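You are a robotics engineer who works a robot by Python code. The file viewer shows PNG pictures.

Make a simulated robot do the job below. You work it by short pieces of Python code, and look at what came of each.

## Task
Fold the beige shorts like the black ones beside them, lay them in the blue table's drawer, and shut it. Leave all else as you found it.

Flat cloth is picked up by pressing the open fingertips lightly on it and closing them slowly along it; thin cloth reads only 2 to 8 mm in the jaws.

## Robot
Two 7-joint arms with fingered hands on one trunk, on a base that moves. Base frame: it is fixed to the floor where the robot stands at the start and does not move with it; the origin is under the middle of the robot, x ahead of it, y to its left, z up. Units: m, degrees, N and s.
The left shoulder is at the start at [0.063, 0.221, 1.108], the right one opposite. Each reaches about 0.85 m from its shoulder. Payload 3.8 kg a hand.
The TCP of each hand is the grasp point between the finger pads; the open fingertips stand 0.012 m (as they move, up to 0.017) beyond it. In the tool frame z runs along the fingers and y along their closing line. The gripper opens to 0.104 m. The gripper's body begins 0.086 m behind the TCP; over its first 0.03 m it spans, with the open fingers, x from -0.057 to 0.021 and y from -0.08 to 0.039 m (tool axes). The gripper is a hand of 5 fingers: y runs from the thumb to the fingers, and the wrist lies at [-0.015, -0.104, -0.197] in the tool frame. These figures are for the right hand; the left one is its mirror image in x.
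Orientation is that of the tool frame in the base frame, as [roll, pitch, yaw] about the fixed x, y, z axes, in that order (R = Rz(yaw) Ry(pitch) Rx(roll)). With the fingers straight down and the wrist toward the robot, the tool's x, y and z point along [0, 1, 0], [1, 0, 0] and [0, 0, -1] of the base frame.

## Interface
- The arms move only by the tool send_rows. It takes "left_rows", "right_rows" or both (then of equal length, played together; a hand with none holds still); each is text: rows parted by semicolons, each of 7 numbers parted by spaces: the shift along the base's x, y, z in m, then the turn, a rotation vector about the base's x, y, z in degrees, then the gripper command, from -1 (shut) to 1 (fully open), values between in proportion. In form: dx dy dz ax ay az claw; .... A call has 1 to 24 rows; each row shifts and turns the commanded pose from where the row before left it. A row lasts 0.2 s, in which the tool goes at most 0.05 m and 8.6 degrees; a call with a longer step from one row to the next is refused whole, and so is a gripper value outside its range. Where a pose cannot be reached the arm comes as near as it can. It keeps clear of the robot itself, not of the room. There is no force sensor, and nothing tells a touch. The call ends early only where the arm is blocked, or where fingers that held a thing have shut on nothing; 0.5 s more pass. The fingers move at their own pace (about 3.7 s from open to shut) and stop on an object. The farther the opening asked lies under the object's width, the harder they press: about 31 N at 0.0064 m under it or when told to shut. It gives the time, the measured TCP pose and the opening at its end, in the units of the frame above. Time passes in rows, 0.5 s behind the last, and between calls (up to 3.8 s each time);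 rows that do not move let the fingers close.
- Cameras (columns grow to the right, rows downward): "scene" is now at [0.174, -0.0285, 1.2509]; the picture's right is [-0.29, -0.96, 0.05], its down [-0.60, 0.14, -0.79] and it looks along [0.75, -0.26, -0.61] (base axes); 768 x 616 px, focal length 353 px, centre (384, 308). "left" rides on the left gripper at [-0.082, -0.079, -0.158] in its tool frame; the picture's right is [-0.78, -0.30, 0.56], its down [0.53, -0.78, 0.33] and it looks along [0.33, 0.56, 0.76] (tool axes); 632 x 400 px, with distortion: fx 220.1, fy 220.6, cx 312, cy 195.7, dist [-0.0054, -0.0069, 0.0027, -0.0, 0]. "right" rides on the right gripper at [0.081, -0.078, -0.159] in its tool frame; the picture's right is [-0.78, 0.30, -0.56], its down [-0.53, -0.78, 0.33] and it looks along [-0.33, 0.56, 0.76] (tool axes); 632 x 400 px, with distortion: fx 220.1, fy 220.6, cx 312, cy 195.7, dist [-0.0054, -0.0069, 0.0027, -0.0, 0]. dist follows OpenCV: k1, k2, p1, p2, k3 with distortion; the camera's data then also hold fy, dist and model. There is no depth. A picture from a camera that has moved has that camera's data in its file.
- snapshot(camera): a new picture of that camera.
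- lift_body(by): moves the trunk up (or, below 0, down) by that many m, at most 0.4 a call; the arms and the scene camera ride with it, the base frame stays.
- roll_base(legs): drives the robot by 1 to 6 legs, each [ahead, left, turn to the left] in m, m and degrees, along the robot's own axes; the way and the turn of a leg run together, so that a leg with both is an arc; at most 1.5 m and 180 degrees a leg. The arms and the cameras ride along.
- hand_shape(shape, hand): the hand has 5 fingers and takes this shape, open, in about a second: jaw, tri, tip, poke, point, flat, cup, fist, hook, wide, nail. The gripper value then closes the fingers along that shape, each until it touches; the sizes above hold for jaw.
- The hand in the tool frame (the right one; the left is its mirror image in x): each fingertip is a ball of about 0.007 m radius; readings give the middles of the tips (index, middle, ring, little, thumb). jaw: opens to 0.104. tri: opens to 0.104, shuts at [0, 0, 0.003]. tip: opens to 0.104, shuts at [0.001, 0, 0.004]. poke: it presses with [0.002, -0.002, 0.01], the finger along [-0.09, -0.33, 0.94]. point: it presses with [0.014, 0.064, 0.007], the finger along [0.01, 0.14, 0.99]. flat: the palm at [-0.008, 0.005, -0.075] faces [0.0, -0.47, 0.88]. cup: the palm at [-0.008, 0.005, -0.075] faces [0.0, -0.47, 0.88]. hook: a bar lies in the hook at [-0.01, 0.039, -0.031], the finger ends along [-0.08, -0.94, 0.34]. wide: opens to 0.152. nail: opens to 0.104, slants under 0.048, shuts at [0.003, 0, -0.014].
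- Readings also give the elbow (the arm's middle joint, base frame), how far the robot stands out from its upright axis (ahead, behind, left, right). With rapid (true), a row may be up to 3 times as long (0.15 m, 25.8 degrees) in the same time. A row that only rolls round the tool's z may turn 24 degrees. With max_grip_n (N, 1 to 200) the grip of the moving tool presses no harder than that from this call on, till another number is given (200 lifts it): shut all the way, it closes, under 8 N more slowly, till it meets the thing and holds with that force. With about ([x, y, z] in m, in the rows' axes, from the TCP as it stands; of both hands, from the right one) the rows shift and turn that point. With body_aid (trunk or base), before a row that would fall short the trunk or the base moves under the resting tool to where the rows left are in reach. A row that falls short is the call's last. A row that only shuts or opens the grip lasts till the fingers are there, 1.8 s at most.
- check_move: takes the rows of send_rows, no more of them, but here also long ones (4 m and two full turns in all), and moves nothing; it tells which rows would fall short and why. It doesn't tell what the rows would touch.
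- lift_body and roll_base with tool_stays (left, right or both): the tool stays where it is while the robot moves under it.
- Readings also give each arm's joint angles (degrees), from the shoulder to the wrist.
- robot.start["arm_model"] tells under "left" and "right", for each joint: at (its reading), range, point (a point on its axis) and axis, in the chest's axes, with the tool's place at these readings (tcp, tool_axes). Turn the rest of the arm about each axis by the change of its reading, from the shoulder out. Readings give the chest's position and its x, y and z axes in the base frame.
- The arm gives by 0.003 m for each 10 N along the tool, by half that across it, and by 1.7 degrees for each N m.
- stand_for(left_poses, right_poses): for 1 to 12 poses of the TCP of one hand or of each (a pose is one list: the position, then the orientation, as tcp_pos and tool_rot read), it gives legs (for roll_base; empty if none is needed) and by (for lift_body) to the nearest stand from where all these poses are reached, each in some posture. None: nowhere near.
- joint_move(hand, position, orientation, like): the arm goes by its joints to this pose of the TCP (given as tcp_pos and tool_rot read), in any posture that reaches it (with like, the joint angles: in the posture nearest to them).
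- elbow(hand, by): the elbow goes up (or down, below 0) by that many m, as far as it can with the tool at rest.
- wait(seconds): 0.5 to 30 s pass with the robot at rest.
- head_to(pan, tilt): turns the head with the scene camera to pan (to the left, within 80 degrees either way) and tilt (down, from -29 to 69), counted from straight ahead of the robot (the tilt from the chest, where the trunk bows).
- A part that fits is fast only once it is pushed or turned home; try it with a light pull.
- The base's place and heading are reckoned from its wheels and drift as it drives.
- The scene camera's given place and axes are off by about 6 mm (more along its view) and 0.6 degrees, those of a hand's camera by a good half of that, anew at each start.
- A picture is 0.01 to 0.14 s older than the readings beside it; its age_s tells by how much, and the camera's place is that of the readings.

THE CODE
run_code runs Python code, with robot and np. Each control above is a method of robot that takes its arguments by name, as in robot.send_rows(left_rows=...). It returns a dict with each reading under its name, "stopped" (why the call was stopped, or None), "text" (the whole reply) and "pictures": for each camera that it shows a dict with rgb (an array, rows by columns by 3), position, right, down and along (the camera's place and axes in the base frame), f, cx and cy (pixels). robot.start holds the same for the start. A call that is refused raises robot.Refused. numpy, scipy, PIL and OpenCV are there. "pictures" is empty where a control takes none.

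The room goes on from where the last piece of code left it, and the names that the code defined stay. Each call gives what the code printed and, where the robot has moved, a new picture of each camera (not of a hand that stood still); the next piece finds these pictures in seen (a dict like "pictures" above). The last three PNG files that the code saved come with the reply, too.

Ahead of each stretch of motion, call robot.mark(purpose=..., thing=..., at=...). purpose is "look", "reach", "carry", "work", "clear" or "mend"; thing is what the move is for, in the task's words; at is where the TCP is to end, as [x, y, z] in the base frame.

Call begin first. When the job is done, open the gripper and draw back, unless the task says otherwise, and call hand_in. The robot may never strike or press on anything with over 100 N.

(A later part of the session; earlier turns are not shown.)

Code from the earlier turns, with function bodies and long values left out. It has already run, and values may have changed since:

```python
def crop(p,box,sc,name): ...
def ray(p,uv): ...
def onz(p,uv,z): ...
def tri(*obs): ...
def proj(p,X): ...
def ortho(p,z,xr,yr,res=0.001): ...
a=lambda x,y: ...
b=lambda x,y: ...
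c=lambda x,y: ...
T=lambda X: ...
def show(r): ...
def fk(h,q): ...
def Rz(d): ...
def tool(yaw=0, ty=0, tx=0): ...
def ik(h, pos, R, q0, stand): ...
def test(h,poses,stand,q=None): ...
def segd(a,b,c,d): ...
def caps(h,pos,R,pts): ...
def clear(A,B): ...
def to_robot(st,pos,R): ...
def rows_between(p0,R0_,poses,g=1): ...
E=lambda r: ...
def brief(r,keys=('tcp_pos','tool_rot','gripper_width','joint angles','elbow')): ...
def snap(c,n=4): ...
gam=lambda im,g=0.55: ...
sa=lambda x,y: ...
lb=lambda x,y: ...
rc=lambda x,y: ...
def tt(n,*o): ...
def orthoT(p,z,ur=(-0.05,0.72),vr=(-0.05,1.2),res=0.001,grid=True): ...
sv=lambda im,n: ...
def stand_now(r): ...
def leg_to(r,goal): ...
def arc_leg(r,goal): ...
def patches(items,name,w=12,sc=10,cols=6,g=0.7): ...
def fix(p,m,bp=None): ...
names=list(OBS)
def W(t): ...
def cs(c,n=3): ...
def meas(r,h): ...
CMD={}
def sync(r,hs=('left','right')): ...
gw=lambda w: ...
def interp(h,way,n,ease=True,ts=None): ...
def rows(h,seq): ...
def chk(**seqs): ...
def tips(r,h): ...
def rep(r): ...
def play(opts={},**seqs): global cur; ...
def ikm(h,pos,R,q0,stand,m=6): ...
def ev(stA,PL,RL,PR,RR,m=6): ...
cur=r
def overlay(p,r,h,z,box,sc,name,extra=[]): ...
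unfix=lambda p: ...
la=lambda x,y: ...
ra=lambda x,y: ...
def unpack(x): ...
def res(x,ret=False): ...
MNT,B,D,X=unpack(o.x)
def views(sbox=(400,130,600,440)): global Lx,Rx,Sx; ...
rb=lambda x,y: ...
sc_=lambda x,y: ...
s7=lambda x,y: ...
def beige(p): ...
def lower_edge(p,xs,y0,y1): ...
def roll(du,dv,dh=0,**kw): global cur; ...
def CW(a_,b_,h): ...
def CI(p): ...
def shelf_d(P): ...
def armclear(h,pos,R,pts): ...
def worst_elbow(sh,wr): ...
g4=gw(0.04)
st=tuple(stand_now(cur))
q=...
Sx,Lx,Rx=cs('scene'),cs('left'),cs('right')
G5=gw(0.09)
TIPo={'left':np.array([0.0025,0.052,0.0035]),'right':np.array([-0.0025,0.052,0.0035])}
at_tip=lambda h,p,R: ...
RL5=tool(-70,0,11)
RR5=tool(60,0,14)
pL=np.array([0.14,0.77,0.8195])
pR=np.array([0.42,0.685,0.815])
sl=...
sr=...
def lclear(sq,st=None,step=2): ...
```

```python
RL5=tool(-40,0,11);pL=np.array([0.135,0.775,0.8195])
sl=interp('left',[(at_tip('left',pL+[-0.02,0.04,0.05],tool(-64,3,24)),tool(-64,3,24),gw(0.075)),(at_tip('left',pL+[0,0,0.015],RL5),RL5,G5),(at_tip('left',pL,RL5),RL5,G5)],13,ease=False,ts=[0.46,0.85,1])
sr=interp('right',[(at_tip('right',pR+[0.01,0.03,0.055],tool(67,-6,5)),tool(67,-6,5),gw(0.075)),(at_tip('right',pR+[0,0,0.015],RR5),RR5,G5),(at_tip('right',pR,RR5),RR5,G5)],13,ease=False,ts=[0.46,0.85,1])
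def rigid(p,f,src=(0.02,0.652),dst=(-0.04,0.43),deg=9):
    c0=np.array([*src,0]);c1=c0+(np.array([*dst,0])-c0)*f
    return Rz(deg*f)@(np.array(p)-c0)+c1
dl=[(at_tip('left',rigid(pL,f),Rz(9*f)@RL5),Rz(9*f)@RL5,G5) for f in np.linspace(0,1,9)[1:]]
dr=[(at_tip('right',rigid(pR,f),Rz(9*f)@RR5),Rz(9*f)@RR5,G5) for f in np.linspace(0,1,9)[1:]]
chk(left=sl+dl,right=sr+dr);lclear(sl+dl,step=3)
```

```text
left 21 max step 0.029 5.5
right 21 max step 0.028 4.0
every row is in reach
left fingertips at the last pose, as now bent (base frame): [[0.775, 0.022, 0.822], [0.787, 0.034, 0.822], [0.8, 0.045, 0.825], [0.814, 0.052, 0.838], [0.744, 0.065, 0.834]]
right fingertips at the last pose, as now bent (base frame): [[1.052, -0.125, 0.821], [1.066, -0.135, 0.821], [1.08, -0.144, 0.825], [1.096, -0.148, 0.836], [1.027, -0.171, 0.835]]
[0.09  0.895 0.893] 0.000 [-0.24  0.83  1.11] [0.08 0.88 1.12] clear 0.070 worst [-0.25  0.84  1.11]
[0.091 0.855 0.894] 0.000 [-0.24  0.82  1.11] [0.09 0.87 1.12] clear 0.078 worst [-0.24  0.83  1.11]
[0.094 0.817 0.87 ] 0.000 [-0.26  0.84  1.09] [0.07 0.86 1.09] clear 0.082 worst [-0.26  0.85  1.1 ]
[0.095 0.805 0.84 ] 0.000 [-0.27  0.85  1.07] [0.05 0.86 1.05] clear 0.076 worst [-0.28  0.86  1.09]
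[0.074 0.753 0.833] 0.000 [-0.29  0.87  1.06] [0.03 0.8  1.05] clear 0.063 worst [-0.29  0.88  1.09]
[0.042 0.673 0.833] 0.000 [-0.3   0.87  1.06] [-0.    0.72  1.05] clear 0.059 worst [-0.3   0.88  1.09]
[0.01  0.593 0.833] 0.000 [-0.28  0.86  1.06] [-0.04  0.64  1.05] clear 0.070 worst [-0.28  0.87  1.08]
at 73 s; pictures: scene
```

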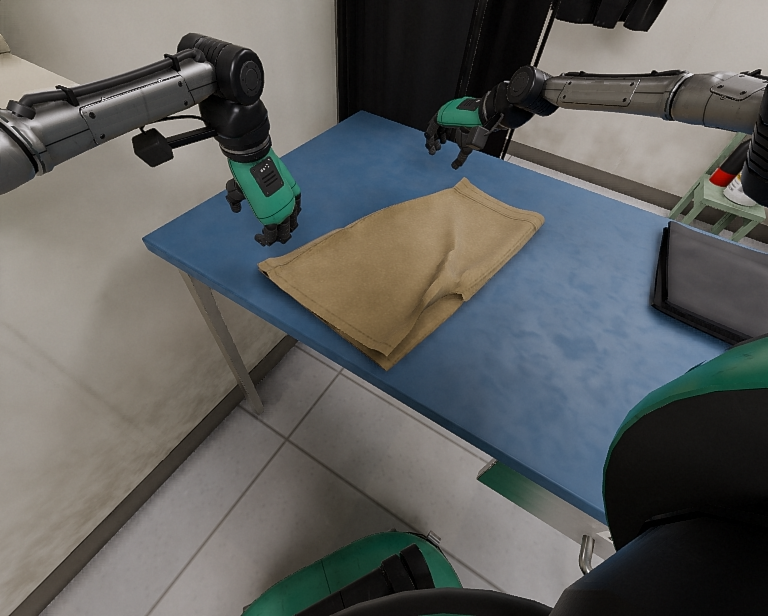

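```python
robot.mark(purpose="reach",thing="beige shorts",at=W(sl[-1][0]).round(3).tolist())
r=play(left=sl,right=sr)
for h in('left','right'): print(tips(r,h))
Sx,Lx,Rx=cs('scene'),cs('left'),cs('right')
crop(gam(Lx['rgb'],.7),(220,120,420,340),4,'a.png');crop(gam(Rx['rgb'],.7),(210,120,410,340),4,'b.png')
```

```text
t 76.2 stopped None stand [-0.312  0.455 56.   ] chest z 1.1154
left [0.0932 0.8048 0.8315] err mm [-1.6 -0.6 -1.4] rot [0.  0.  0.1] w 0.0899 elbow [-0.276  0.853  1.062] [91.2, -0.2, -86.8, 60.2, 96.3, -67.3, -39.1]
right [0.3931 0.6421 0.8317] err mm [ 0.1 -1.2  0.7] rot [-0.1 -0.  -0.2] w 0.0906 elbow [0.184 0.366 1.194] [-38.3, 122.5, 15.9, 77.7, 126.1, -38.2, -8.7]
[[0.1282 0.7679 0.8179]
 [0.1392 0.7808 0.8172]
 [0.1514 0.7929 0.8211]
 [0.1626 0.803  0.8381]
 [0.0519 0.8388 0.8383]]
[[0.412  0.6875 0.8147]
 [0.4272 0.6788 0.8152]
 [0.4418 0.6716 0.8183]
 [0.4572 0.667  0.8348]
 [0.3666 0.5964 0.8417]]
at 76 s; pictures: scene, right, left, a.png, b.png
```

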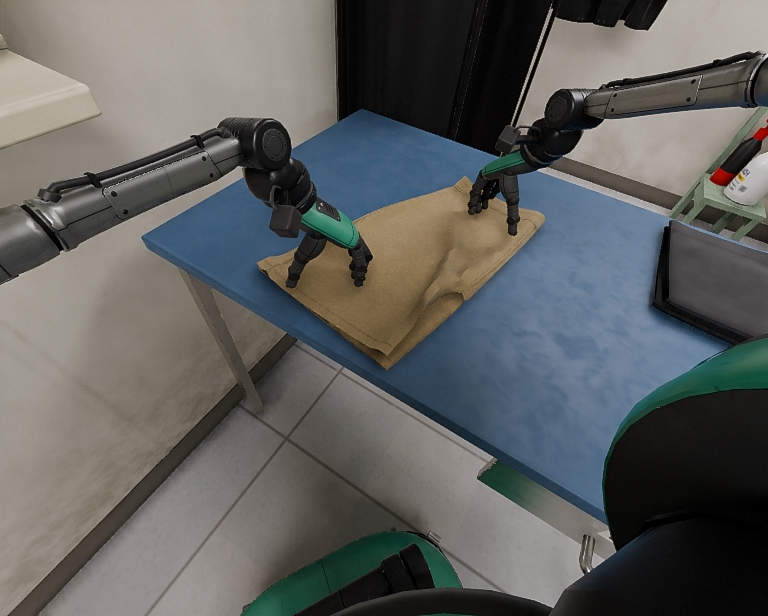

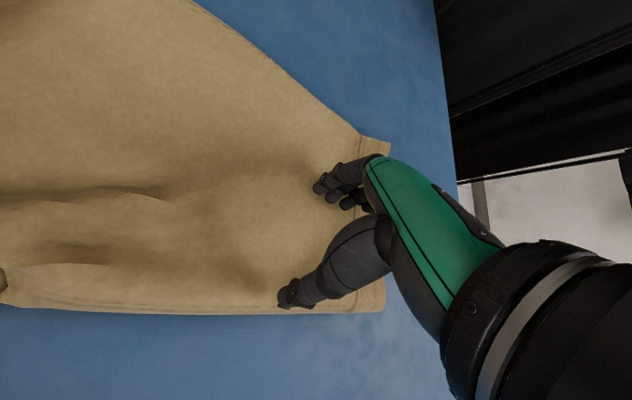

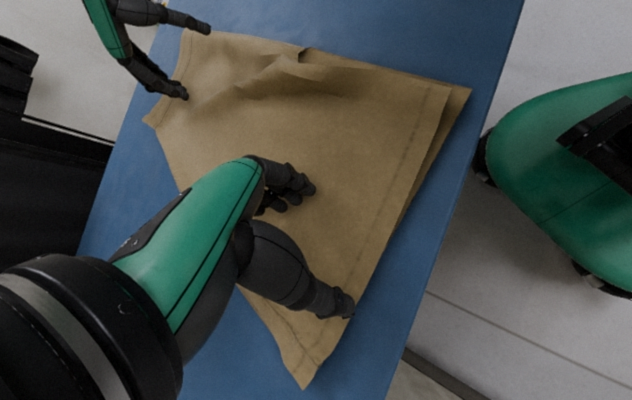

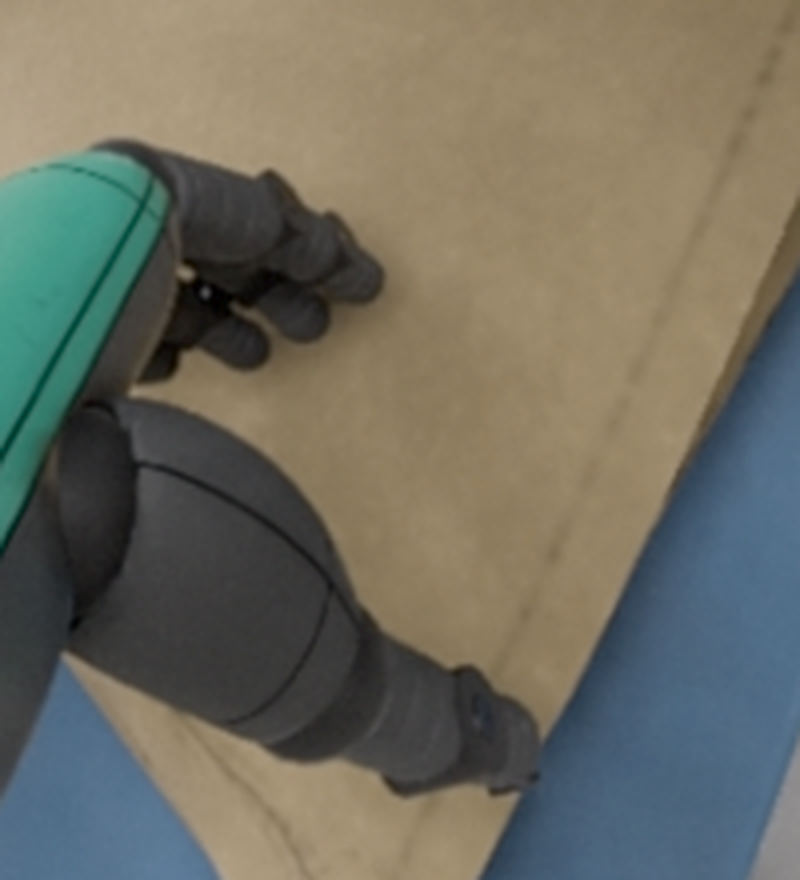

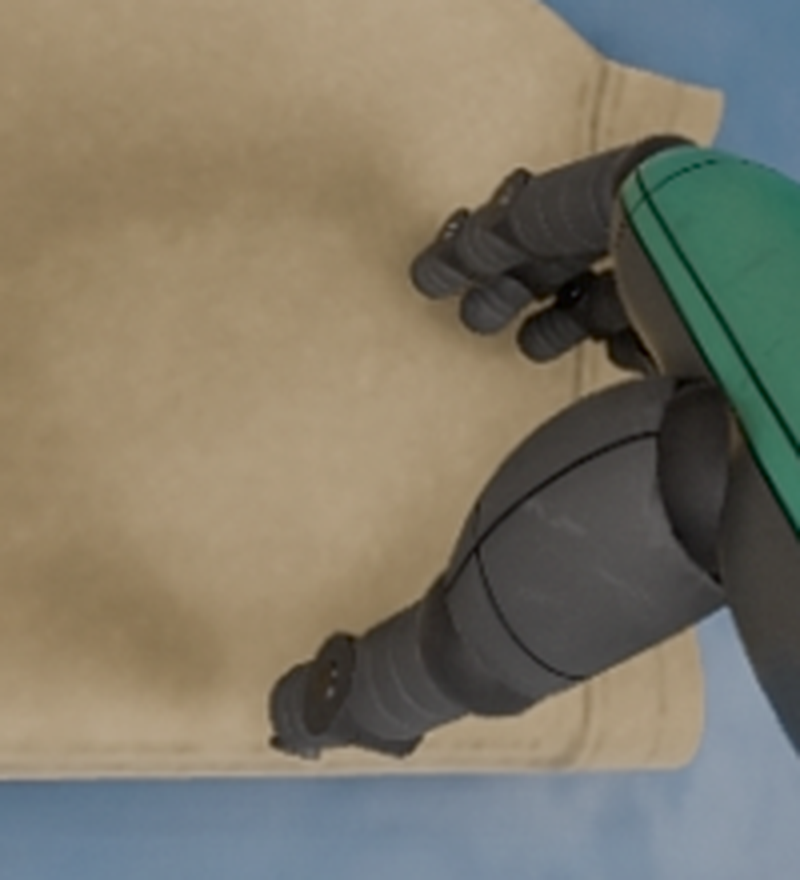

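```python
pL=pL-[0,0,0.003];pR=pR-[0,0,0.0015]
r=play(left=[(at_tip('left',pL,RL5),RL5,G5)],right=[(at_tip('right',pR,RR5),RR5,G5)])
for h in('left','right'): print(tips(r,h)[:,2])
```

```text
t 77.4 stopped None stand [-0.312  0.455 56.   ] chest z 1.1154
left [0.0941 0.8049 0.8291] err mm [-0.7 -0.6 -0.8] rot [-0.1 -0.2 -0. ] w 0.0894 elbow [-0.275  0.853  1.06 ] [90.8, -0.4, -86.8, 59.6, 96.2, -67.1, -39.7]
right [0.3922 0.6419 0.83  ] err mm [-0.9 -1.4  0.5] rot [-0.1 -0.1 -0.2] w 0.0906 elbow [0.184 0.367 1.194] [-38.5, 122.5, 15.8, 77.9, 125.9, -37.9, -8.6]
[0.8157 0.8149 0.8189 0.8359 0.8357]
[0.8131 0.8136 0.8167 0.8332 0.8399]
at 77 s; pictures: scene
```

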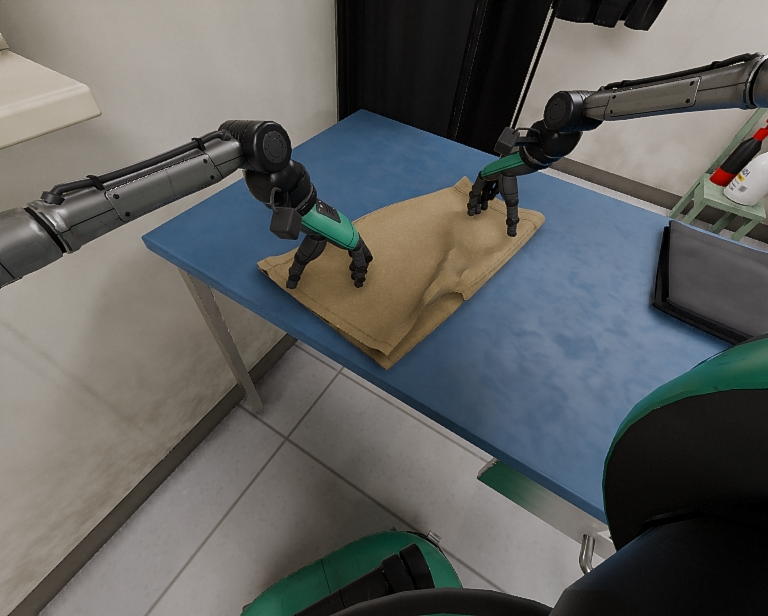

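```python
pL=pL-[0,0,0.001];pR=pR-[0,0,0.0035]
def dragseq(fs):
    return dict(left=[(at_tip('left',rigid(pL,f),Rz(9*f)@RL5),Rz(9*f)@RL5,G5) for f in fs],right=[(at_tip('right',rigid(pR,f),Rz(9*f)@RR5),Rz(9*f)@RR5,G5) for f in fs])
robot.mark(purpose="carry",thing="beige shorts",at=W(dl[-1][0]).round(3).tolist())
r=play(**dragseq([0,0.04,0.1,0.17,0.24,0.30]))
for h in('left','right'): print(tips(r,h)[:,2])
Sx=cs('scene');sv(orthoT(Sx,0.81,(-0.1,0.62),(0.3,1.0),0.0006),'b.png')
```

```text
t 79.0 stopped None stand [-0.312  0.455 56.   ] chest z 1.1169
left [0.0696 0.7427 0.8286] err mm [ 0.1  0.5 -0.3] rot [ 0.  -0.6  0.1] w 0.0906 elbow [-0.296  0.868  1.062] [91.2, 4.7, -90.1, 78.5, 90.1, -62.3, -21.7]
right [0.3748 0.5929 0.8265] err mm [-0.2 -1.4  0.5] rot [-0.   0.1 -0.1] w 0.0906 elbow [0.176 0.313 1.193] [-24.3, 114.2, 5.0, 87.3, 118.9, -38.1, -10.0]
[0.8154 0.8148 0.8189 0.836  0.835 ]
[0.8095 0.81   0.813  0.8294 0.8365]
at 79 s; pictures: scene, right, left, b.png
```

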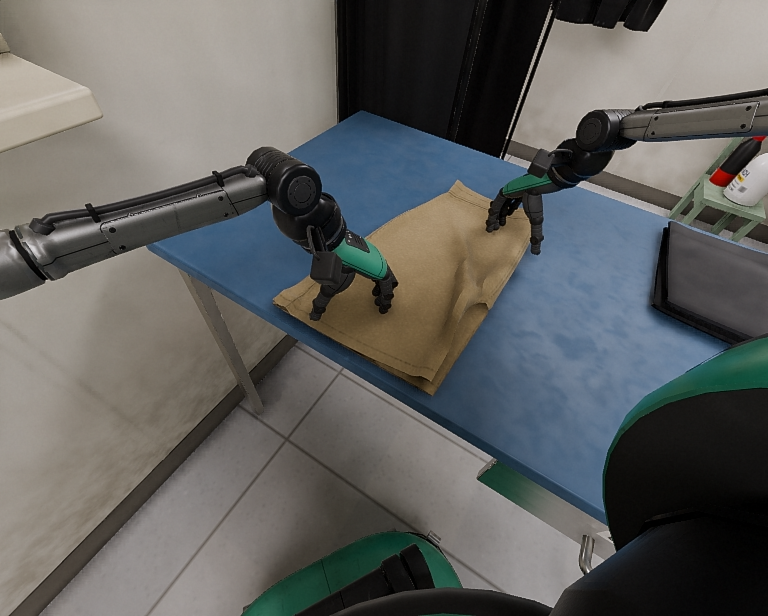

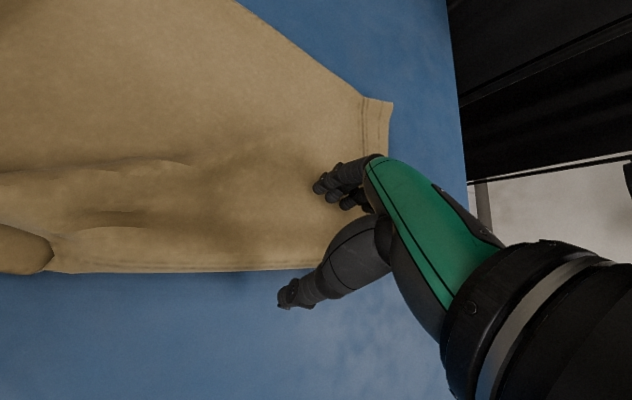

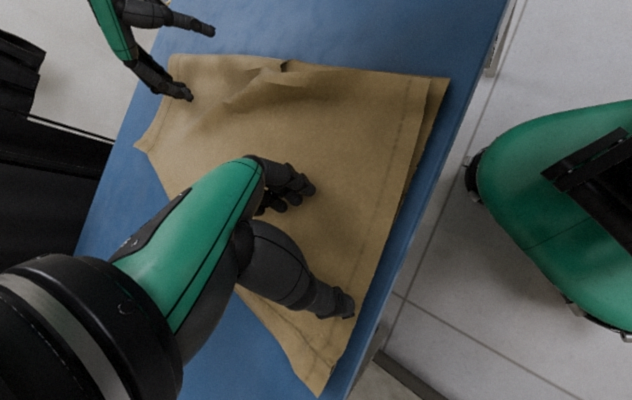

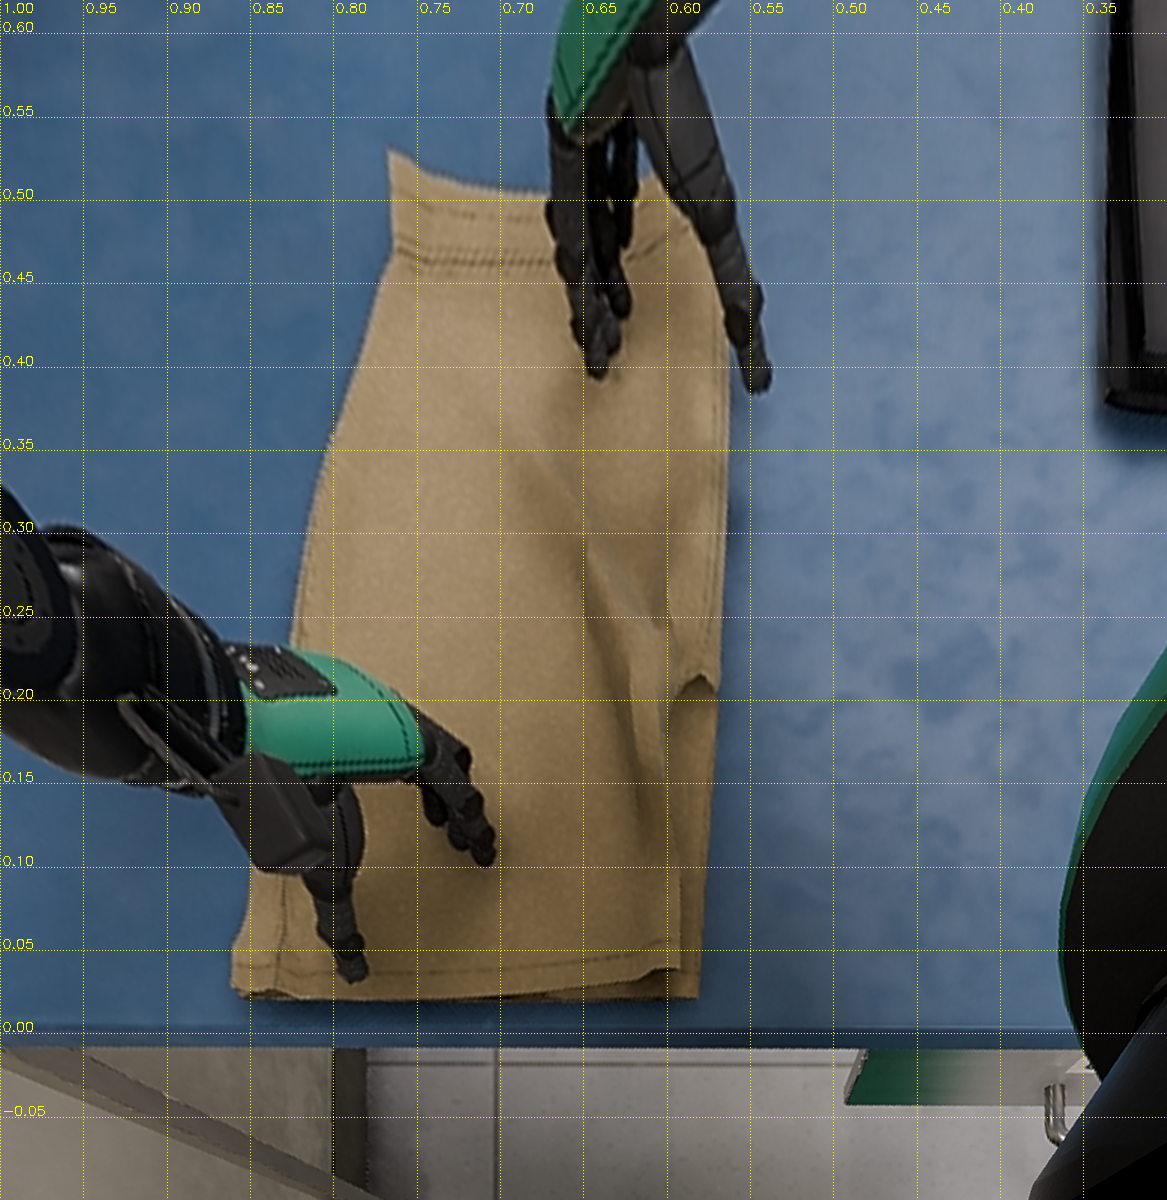

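```python
p,R,g=CMD['right']
r=play(right=[(p-[0,0,0.0035],R,g)]);print(tips(r,'right')[:,2])
Rx=cs('right');crop(gam(Rx['rgb'],.7),(210,120,410,340),4,'b.png')
```

```text
t 79.7 stopped None stand [-0.312  0.455 56.   ] chest z 1.1169
left [0.0689 0.7424 0.8279] err mm [-0.6  0.2 -1. ] rot [-0.  -0.5 -0. ] w 0.0896 elbow [-0.296  0.868  1.062] [91.1, 4.6, -90.1, 78.4, 90.2, -62.4, -21.8]
right [0.375  0.5931 0.8243] err mm [-0.  -1.2  1.8] rot [ 0.1  0.  -0.2] w 0.0902 elbow [0.177 0.313 1.192] [-24.9, 114.2, 5.3, 87.2, 118.9, -37.6, -10.0]
[0.8075 0.808  0.811  0.8274 0.8341]
at 80 s; pictures: scene, b.png
```

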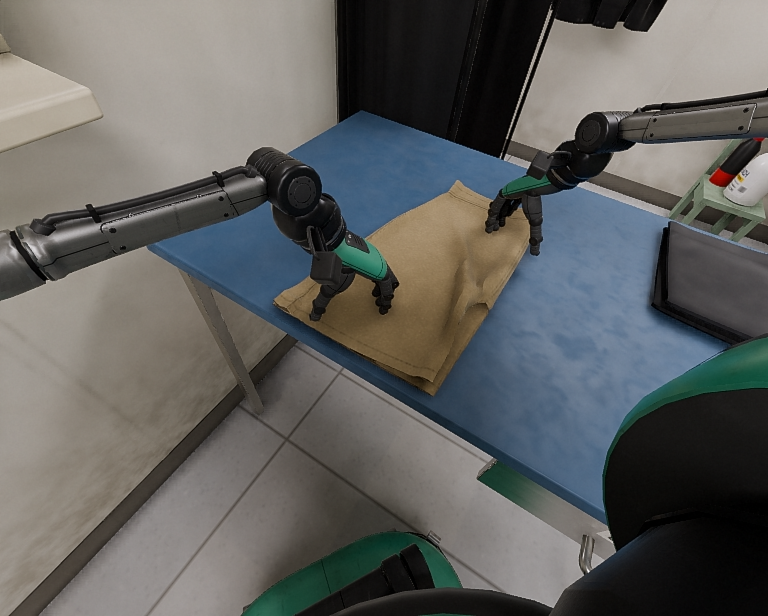

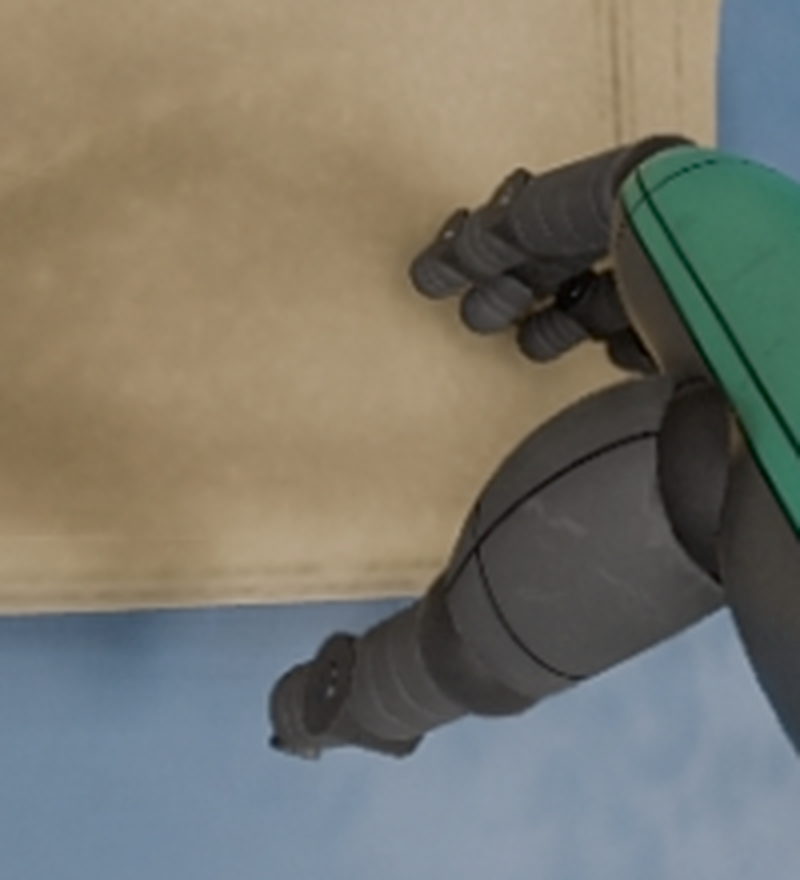

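```python
def shift(h,d,n,ease=True): 
    p,R,g=CMD[h];return interp(h,[(p+d,R,g)],n,ease)
d=np.array([-0.064,-0.15,0])
sl,sr=shift('left',d+[0,0,-0.0007],10),shift('right',d,10)
t=robot.check_move(left_rows=rows('left',sl)[0],right_rows=rows('right',sr)[0])['text'];print(t[:60])
robot.mark(purpose="carry",thing="beige shorts",at=W(sl[-1][0]).round(3).tolist())
r=play(left=sl,right=sr)
for h in('left','right'): print(tips(r,h)[:,2])
Sx,Lx=cs('scene'),cs('left');sv(orthoT(Sx,0.81,(-0.1,0.62),(0.25,0.95),0.0006),'b.png');sv(orthoT(Lx,0.81,(-0.1,0.62),(0.25,0.95),0.0006),'c.png')
```

```text
every row is in reach
left fingertips at the last pose, as n
t 82.2 stopped None stand [-0.312  0.455 56.   ] chest z 1.1165
left [0.0048 0.5929 0.8271] err mm [-0.7  0.7 -1.1] rot [-0.  -0.5  0.1] w 0.0899 elbow [-0.286  0.861  1.068] [93.1, 2.2, -95.8, 104.0, 76.1, -60.0, 10.8]
right [0.3102 0.4439 0.8236] err mm [-0.8 -0.4  1.1] rot [ 0.4 -0.3 -0.2] w 0.0898 elbow [0.104 0.216 1.244] [28.4, 122.5, -56.3, 111.2, 125.8, -27.3, -25.3]
[0.8138 0.8144 0.8172 0.8343 0.8336]
[0.8077 0.808  0.8107 0.8272 0.833 ]
at 83 s; pictures: scene, right, left, b.png, c.png
```

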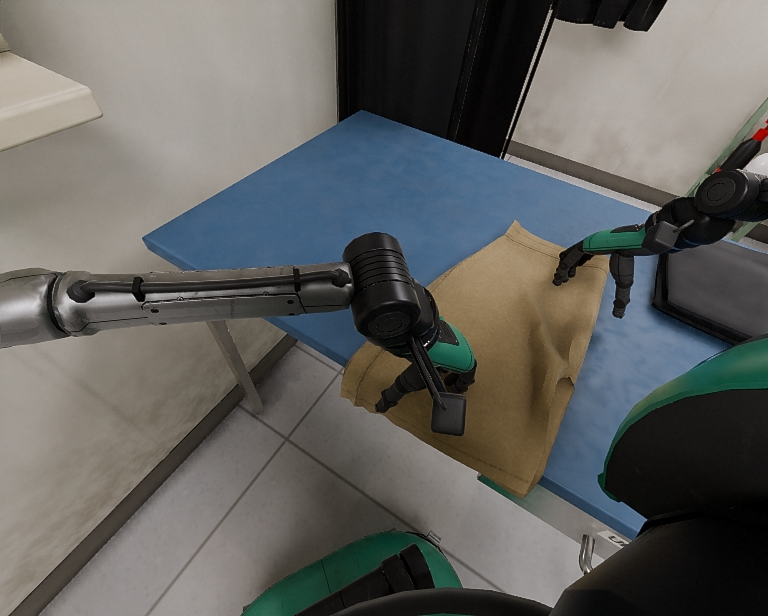

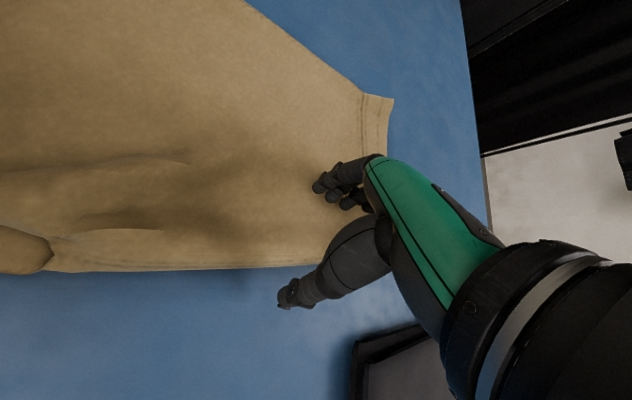

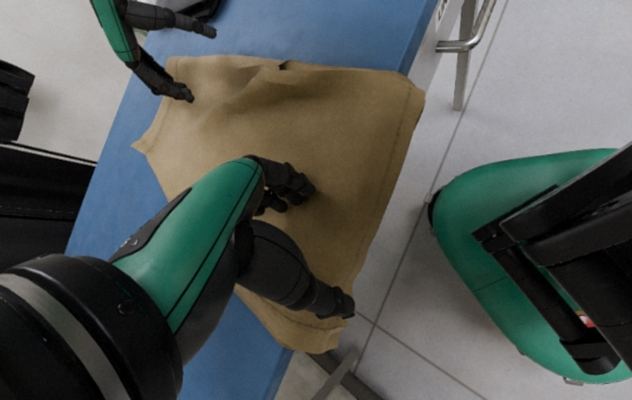

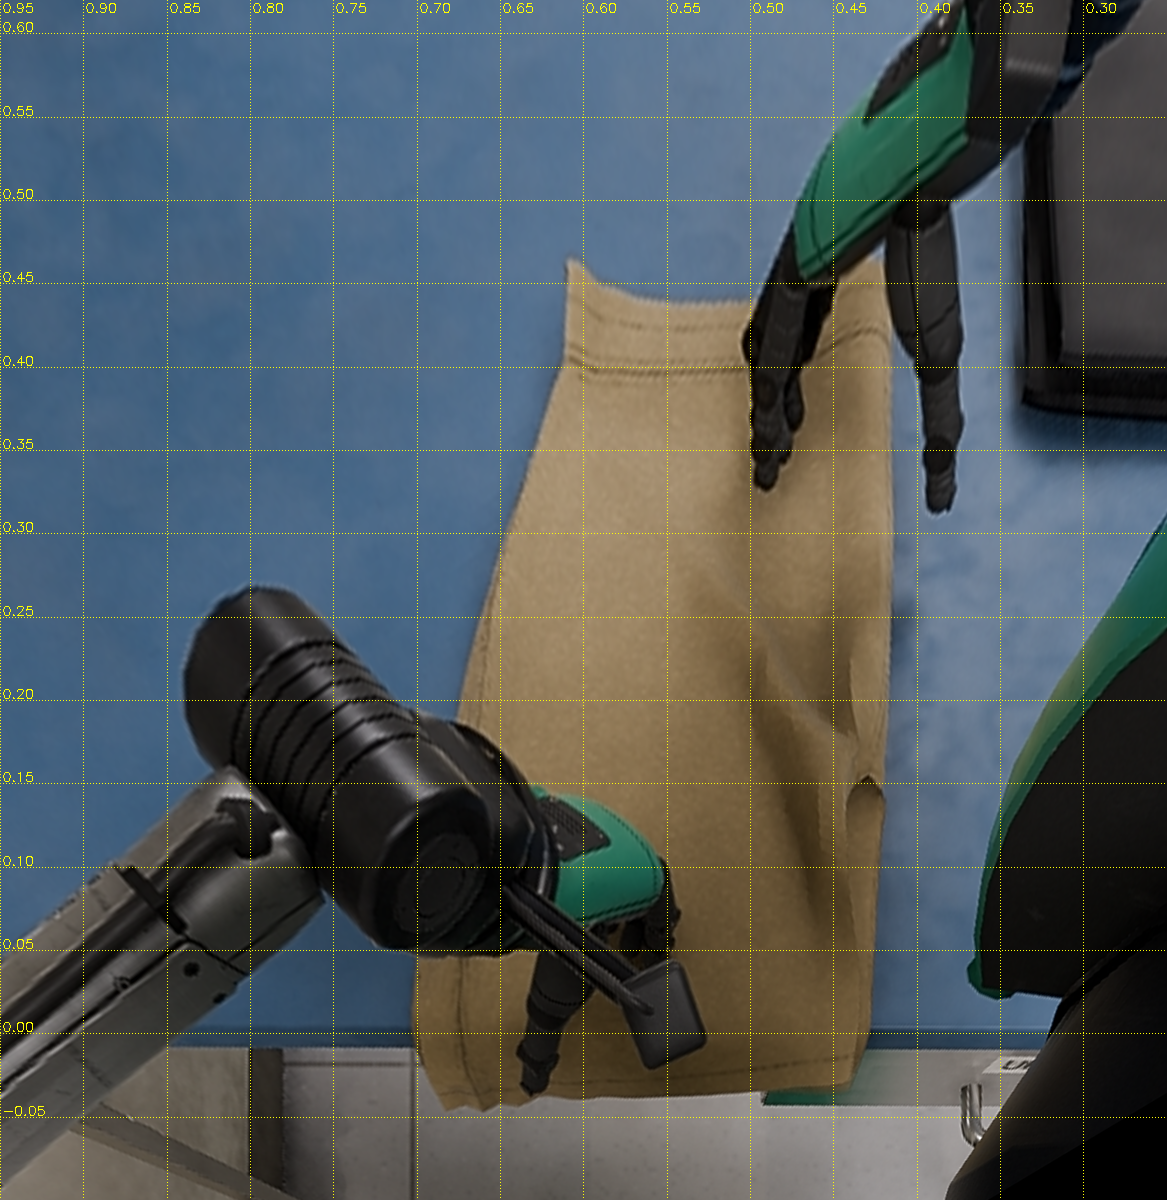

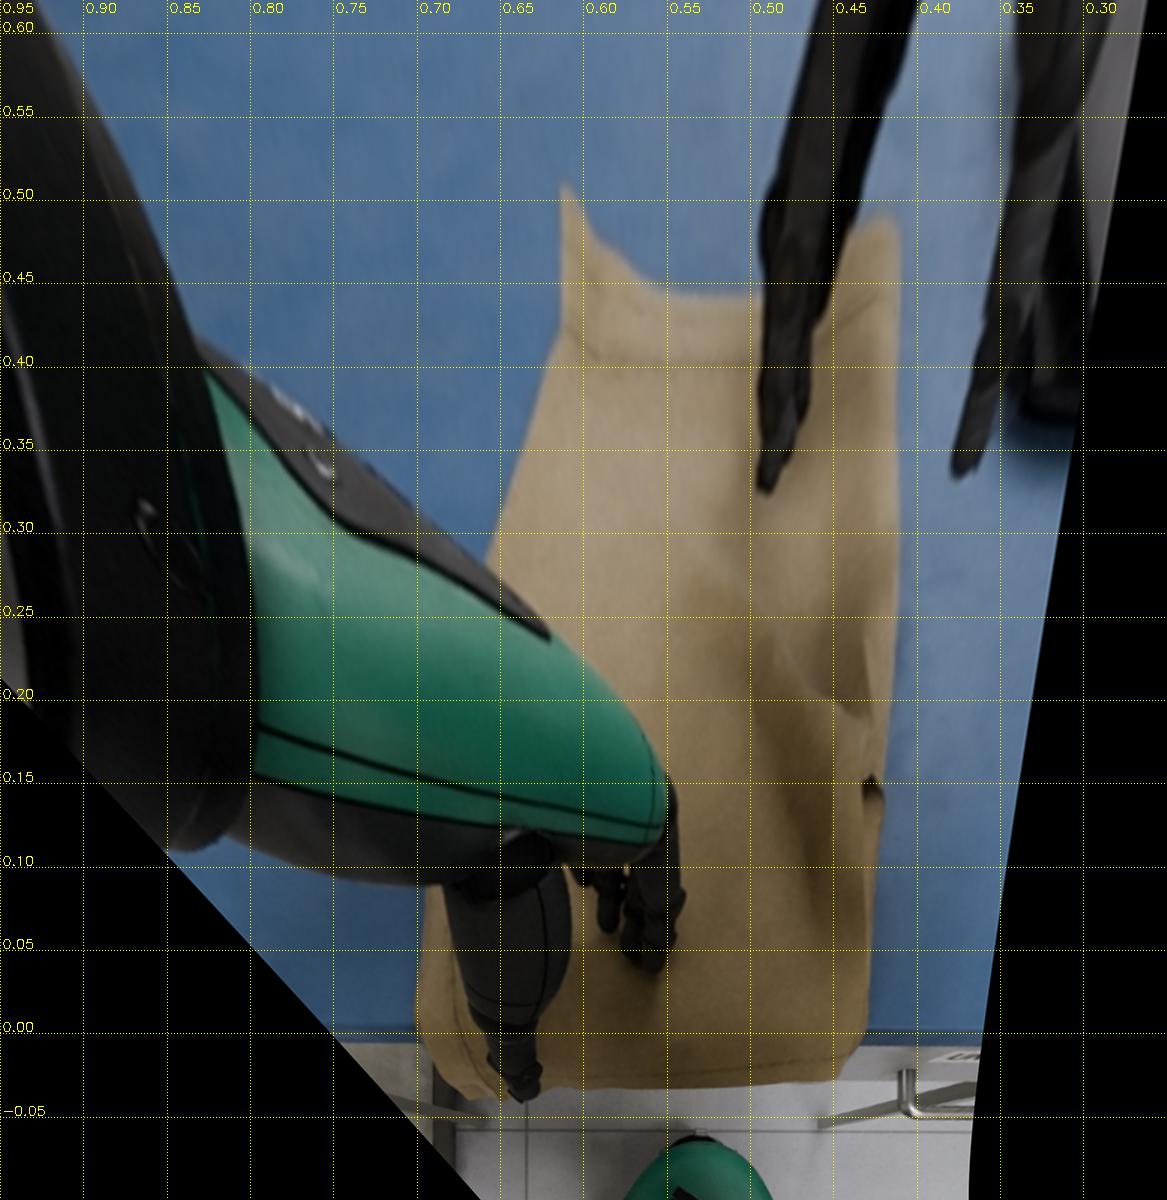

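```python
G6=gw(0.07)
pl,Rl_,_=CMD['left'];pr,Rr_,_=CMD['right']
sl=interp('left',[(pl+[0.003,0.005,0.035],Rl_,G5),([0.06,0.69,0.93],tool(-18,0,-8),G6)],8,ts=[0.3,1])
sr=interp('right',[(pr+[0.003,0.005,0.035],Rr_,G5),([0.33,0.53,0.92],tool(62,0,-8),G6)],8,ts=[0.3,1])
chk(left=sl,right=sr);lclear(sl)
ST2=(-0.62,0.36,15)
for nm,PL,RLq,PR,RRq,stq in [('grasp',[0.0,0.665,0.795],tool(-18,0,-75),[0.0,0.49,0.795],tool(18,0,-75),ST2),('pull',[-0.15,0.665,1.0],tool(-18,-5,-40),[-0.15,0.49,1.0],tool(18,5,-40),ST2),('lay',[0.185,0.665,0.84],tool(-22,-8,5),[0.185,0.49,0.84],tool(22,8,5),(-0.40,0.38,15))]:
    q,e,ea,pts=ik('left',PL,RLq,np.array([50,20,-40,80,60,-30,20.]),stq);q2,e2,ea2,pts2=ik('right',PR,RRq,np.array([40,20,-40,80,60,-30,20.]),stq)
    print(nm,'L %.3f'%e,q.round(0),pts[3].round(2),worst_elbow(pts[1],pts[5]).round(2),'R %.3f'%e2,q2.round(0),pts2[3].round(2),'cl %.3f'%clear(caps('left',PL,RLq,pts),caps('right',PR,RRq,pts2)), (np.array(PL)+RLq@[-.082,-.079,-.158]).round(3),(np.array(PR)+RRq@[.081,-.078,-.159]).round(3))
```

```text
left 8 max step 0.028 6.1
right 8 max step 0.023 5.0
every row is in reach
left fingertips at the last pose, as now bent (base frame): [[0.876, 0.092, 0.932], [0.885, 0.106, 0.932], [0.894, 0.12, 0.936], [0.9, 0.135, 0.953], [0.792, 0.153, 0.918]]
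right fingertips at the last pose, as now bent (base frame): [[1.086, -0.058, 0.924], [1.099, -0.07, 0.924], [1.111, -0.082, 0.926], [1.12, -0.094, 0.943], [1.02, -0.138, 0.91]]
[0.007 0.595 0.852] 0.000 [-0.28  0.86  1.08] [-0.04  0.65  1.07] clear 0.067 worst [-0.28  0.87  1.09]
[0.016 0.61  0.884] 0.000 [-0.3   0.88  1.09] [-0.05  0.66  1.09] clear 0.053 worst [-0.3   0.89  1.1 ]
[0.038 0.651 0.913] 0.000 [-0.33  0.89  1.08] [-0.06  0.71  1.11] clear 0.037 worst [-0.33  0.9   1.11]
[0.06 0.69 0.93] 0.000 [-0.35  0.9   1.08] [-0.06  0.74  1.11] clear 0.029 worst [-0.35  0.91  1.11]
grasp L 0.000 [ 43.  30. -53.  57.  32.  47.  16.] [-0.5   0.75  0.89] [-0.45  0.79  0.96] R 0.000 [ 18.  -3. -25.  74.  35.  37. -37.] [-0.45  0.2   0.82] cl 0.065 [-0.19  0.64  0.76] [-0.19   0.513  0.761]
pull L 0.000 [ 19.  53.  -1. 129.  62. -42.   7.] [-0.62  0.83  0.94] [-0.64  0.89  1.11] R 0.000 [ 37.  12. -49. 135. -27. -88.  46.] [-0.35  0.16  0.86] cl 0.071 [-0.327  0.643  1.077] [-0.327  0.511  1.078]
lay L 0.000 [ 69.  29. -48.  72.  67. -72.  -7.] [-0.2   0.79  0.99] [-0.2   0.83  1.08] R 0.000 [ 61.  24. -49.  93.  37. -81.  43.] [-0.04  0.15  0.95] cl 0.054 [0.103 0.635 1.014] [0.104 0.519 1.015]
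at 84 s; pictures: scene
```

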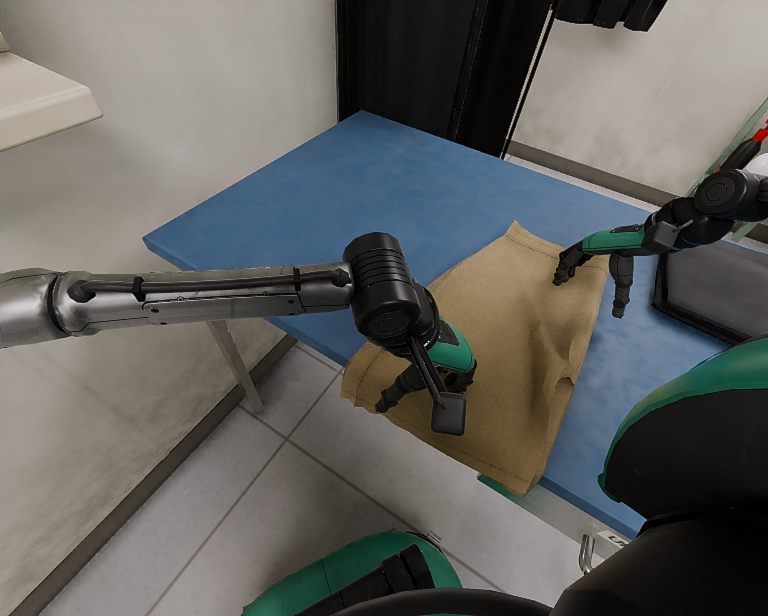

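```python
sl=interp('left',[(pl+[0.01,0.0,0.08],Rl_,G6)],5)
sr=interp('right',[(pr+[0.003,0.005,0.035],Rr_,G5),([0.32,0.48,0.93],tool(62,0,-5),G6)],5,ts=[0.35,1])
print(rows('right',sr)[1])
robot.mark(purpose="clear",thing="beige shorts",at=W(sl[-1][0]).round(3).tolist())
r=play(left=sl,right=sr)
robot.mark(purpose="reach",thing="beige shorts",at=W([-0.08,0.665,0.78]).round(3).tolist())
st=stand_now(cur)
r=roll(ST2[0]-st[0],ST2[1]-st[1],ST2[2]-st[2])
r=robot.head_to(pan=0,tilt=35);cur=r
```

```text
[np.float64(0.02905949417665387), np.float64(7.491890897156697)]
t 85.2 stopped None stand [-0.312  0.455 56.   ] chest z 1.1164
left [0.0144 0.592  0.9061] err mm [-1.1 -0.2 -2.1] rot [ 0.2 -0.1 -0. ] w 0.067 elbow [-0.277  0.858  1.105] [99.5, 0.6, -87.5, 102.7, 85.2, -67.0, 9.5]
right [0.3195 0.4788 0.9303] err mm [-0.5 -1.2  0.3] rot [0.  0.1 0. ] w 0.072 elbow [0.046 0.166 1.247] [51.1, 130.5, -62.9, 117.7, 136.6, -26.3, -34.6]
t 87.6 stopped None stand [-0.622  0.361 15.3  ] chest z 1.1162
left [-0.2801  0.2532  0.9053] err mm [ 4.1  2.  -2.9] rot [ 0.  -0.1 -0. ] w 0.0715 elbow [-0.33   0.646  1.105] [99.5, 0.6, -87.5, 102.7, 85.2, -67.0, 9.5]
right [-0.1224 -0.0314  0.9298] err mm [ 4.   1.  -0.2] rot [-0.   0.1  0.1] w 0.0714 elbow [-0.534 -0.091  1.247] [51.1, 130.4, -62.8, 117.6, 136.5, -26.3, -34.6]
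at 89 s; pictures: scene, right, left
```

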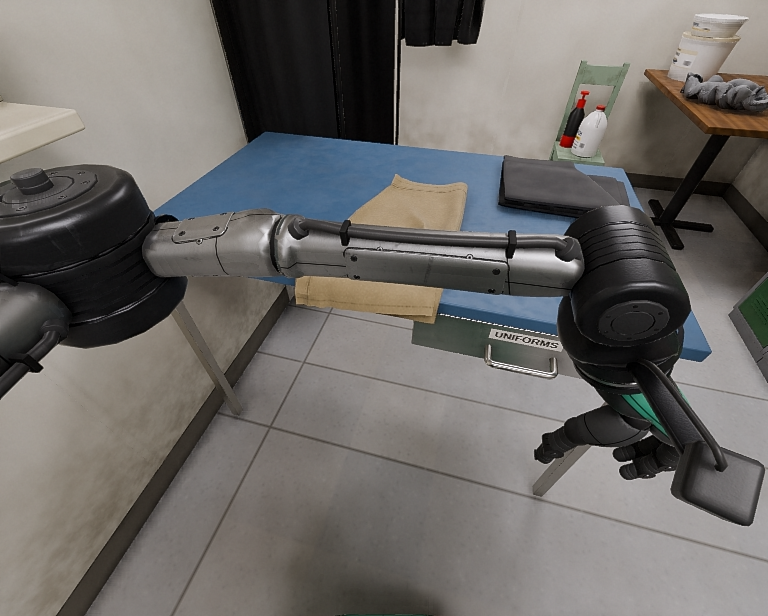

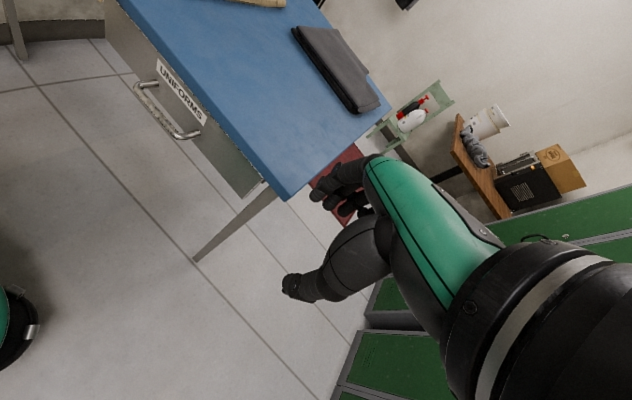

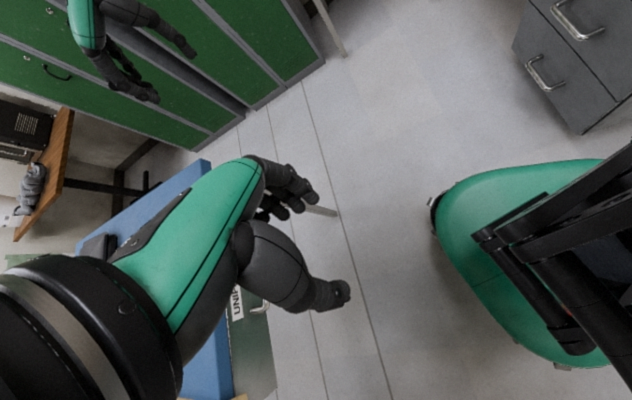

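```python
KN={n:T(Xi) for n,Xi in zip(names,X)}
KN['tabFL']=np.array([0.008,1.138,0.803])
Sx,Lx,Rx=cs('scene'),cs('left'),cs('right')
def predict(items):
    out=[(n+' '+k,p,proj(p,W(KN[n]))[0]) for n,k,p in items]
    for n,p,uv in out: print(n,uv.round(1))
    patches(out,'a.png')
predict([('tabBL','S',Sx),('tabBR','S',Sx),('tabFR','S',Sx),('labTL','S',Sx),('labBR','S',Sx),('drBL','S',Sx),('tabFR','R',Rx),('tabBR','R',Rx),('labTL','R',Rx),('labBR','R',Rx),('labBL','R',Rx),('labTR','R',Rx)])
print('cabinet',[T(onz(Lx,uv,0)) for uv in((583,135),(512,48),(631,95))])
crop(gam(Sx['rgb'],.7),(280,260,460,350),7,'b.png')
```

```text
tabBL S [269.3 129.9]
tabBR S [625.2 168.6]
tabFR S [712.2 351.2]
labTL S [492.7 326.7]
labBR S [562.1 350.6]
drBL S [412.9 341.5]
tabFR R [295.6 195.3]
tabBR R [394.7 107.6]
labTL R [161.9  58. ]
labBR R [206.5 125.6]
labBL R [160.   69.6]
labTR R [210.3 116.4]
cabinet [array([-0.9341,  0.0647,  0.    ]), array([-0.9177, -0.3795,  0.    ]), array([-1.1126, -0.0084,  0.    ])]
at 89 s; pictures: a.png, b.png
```

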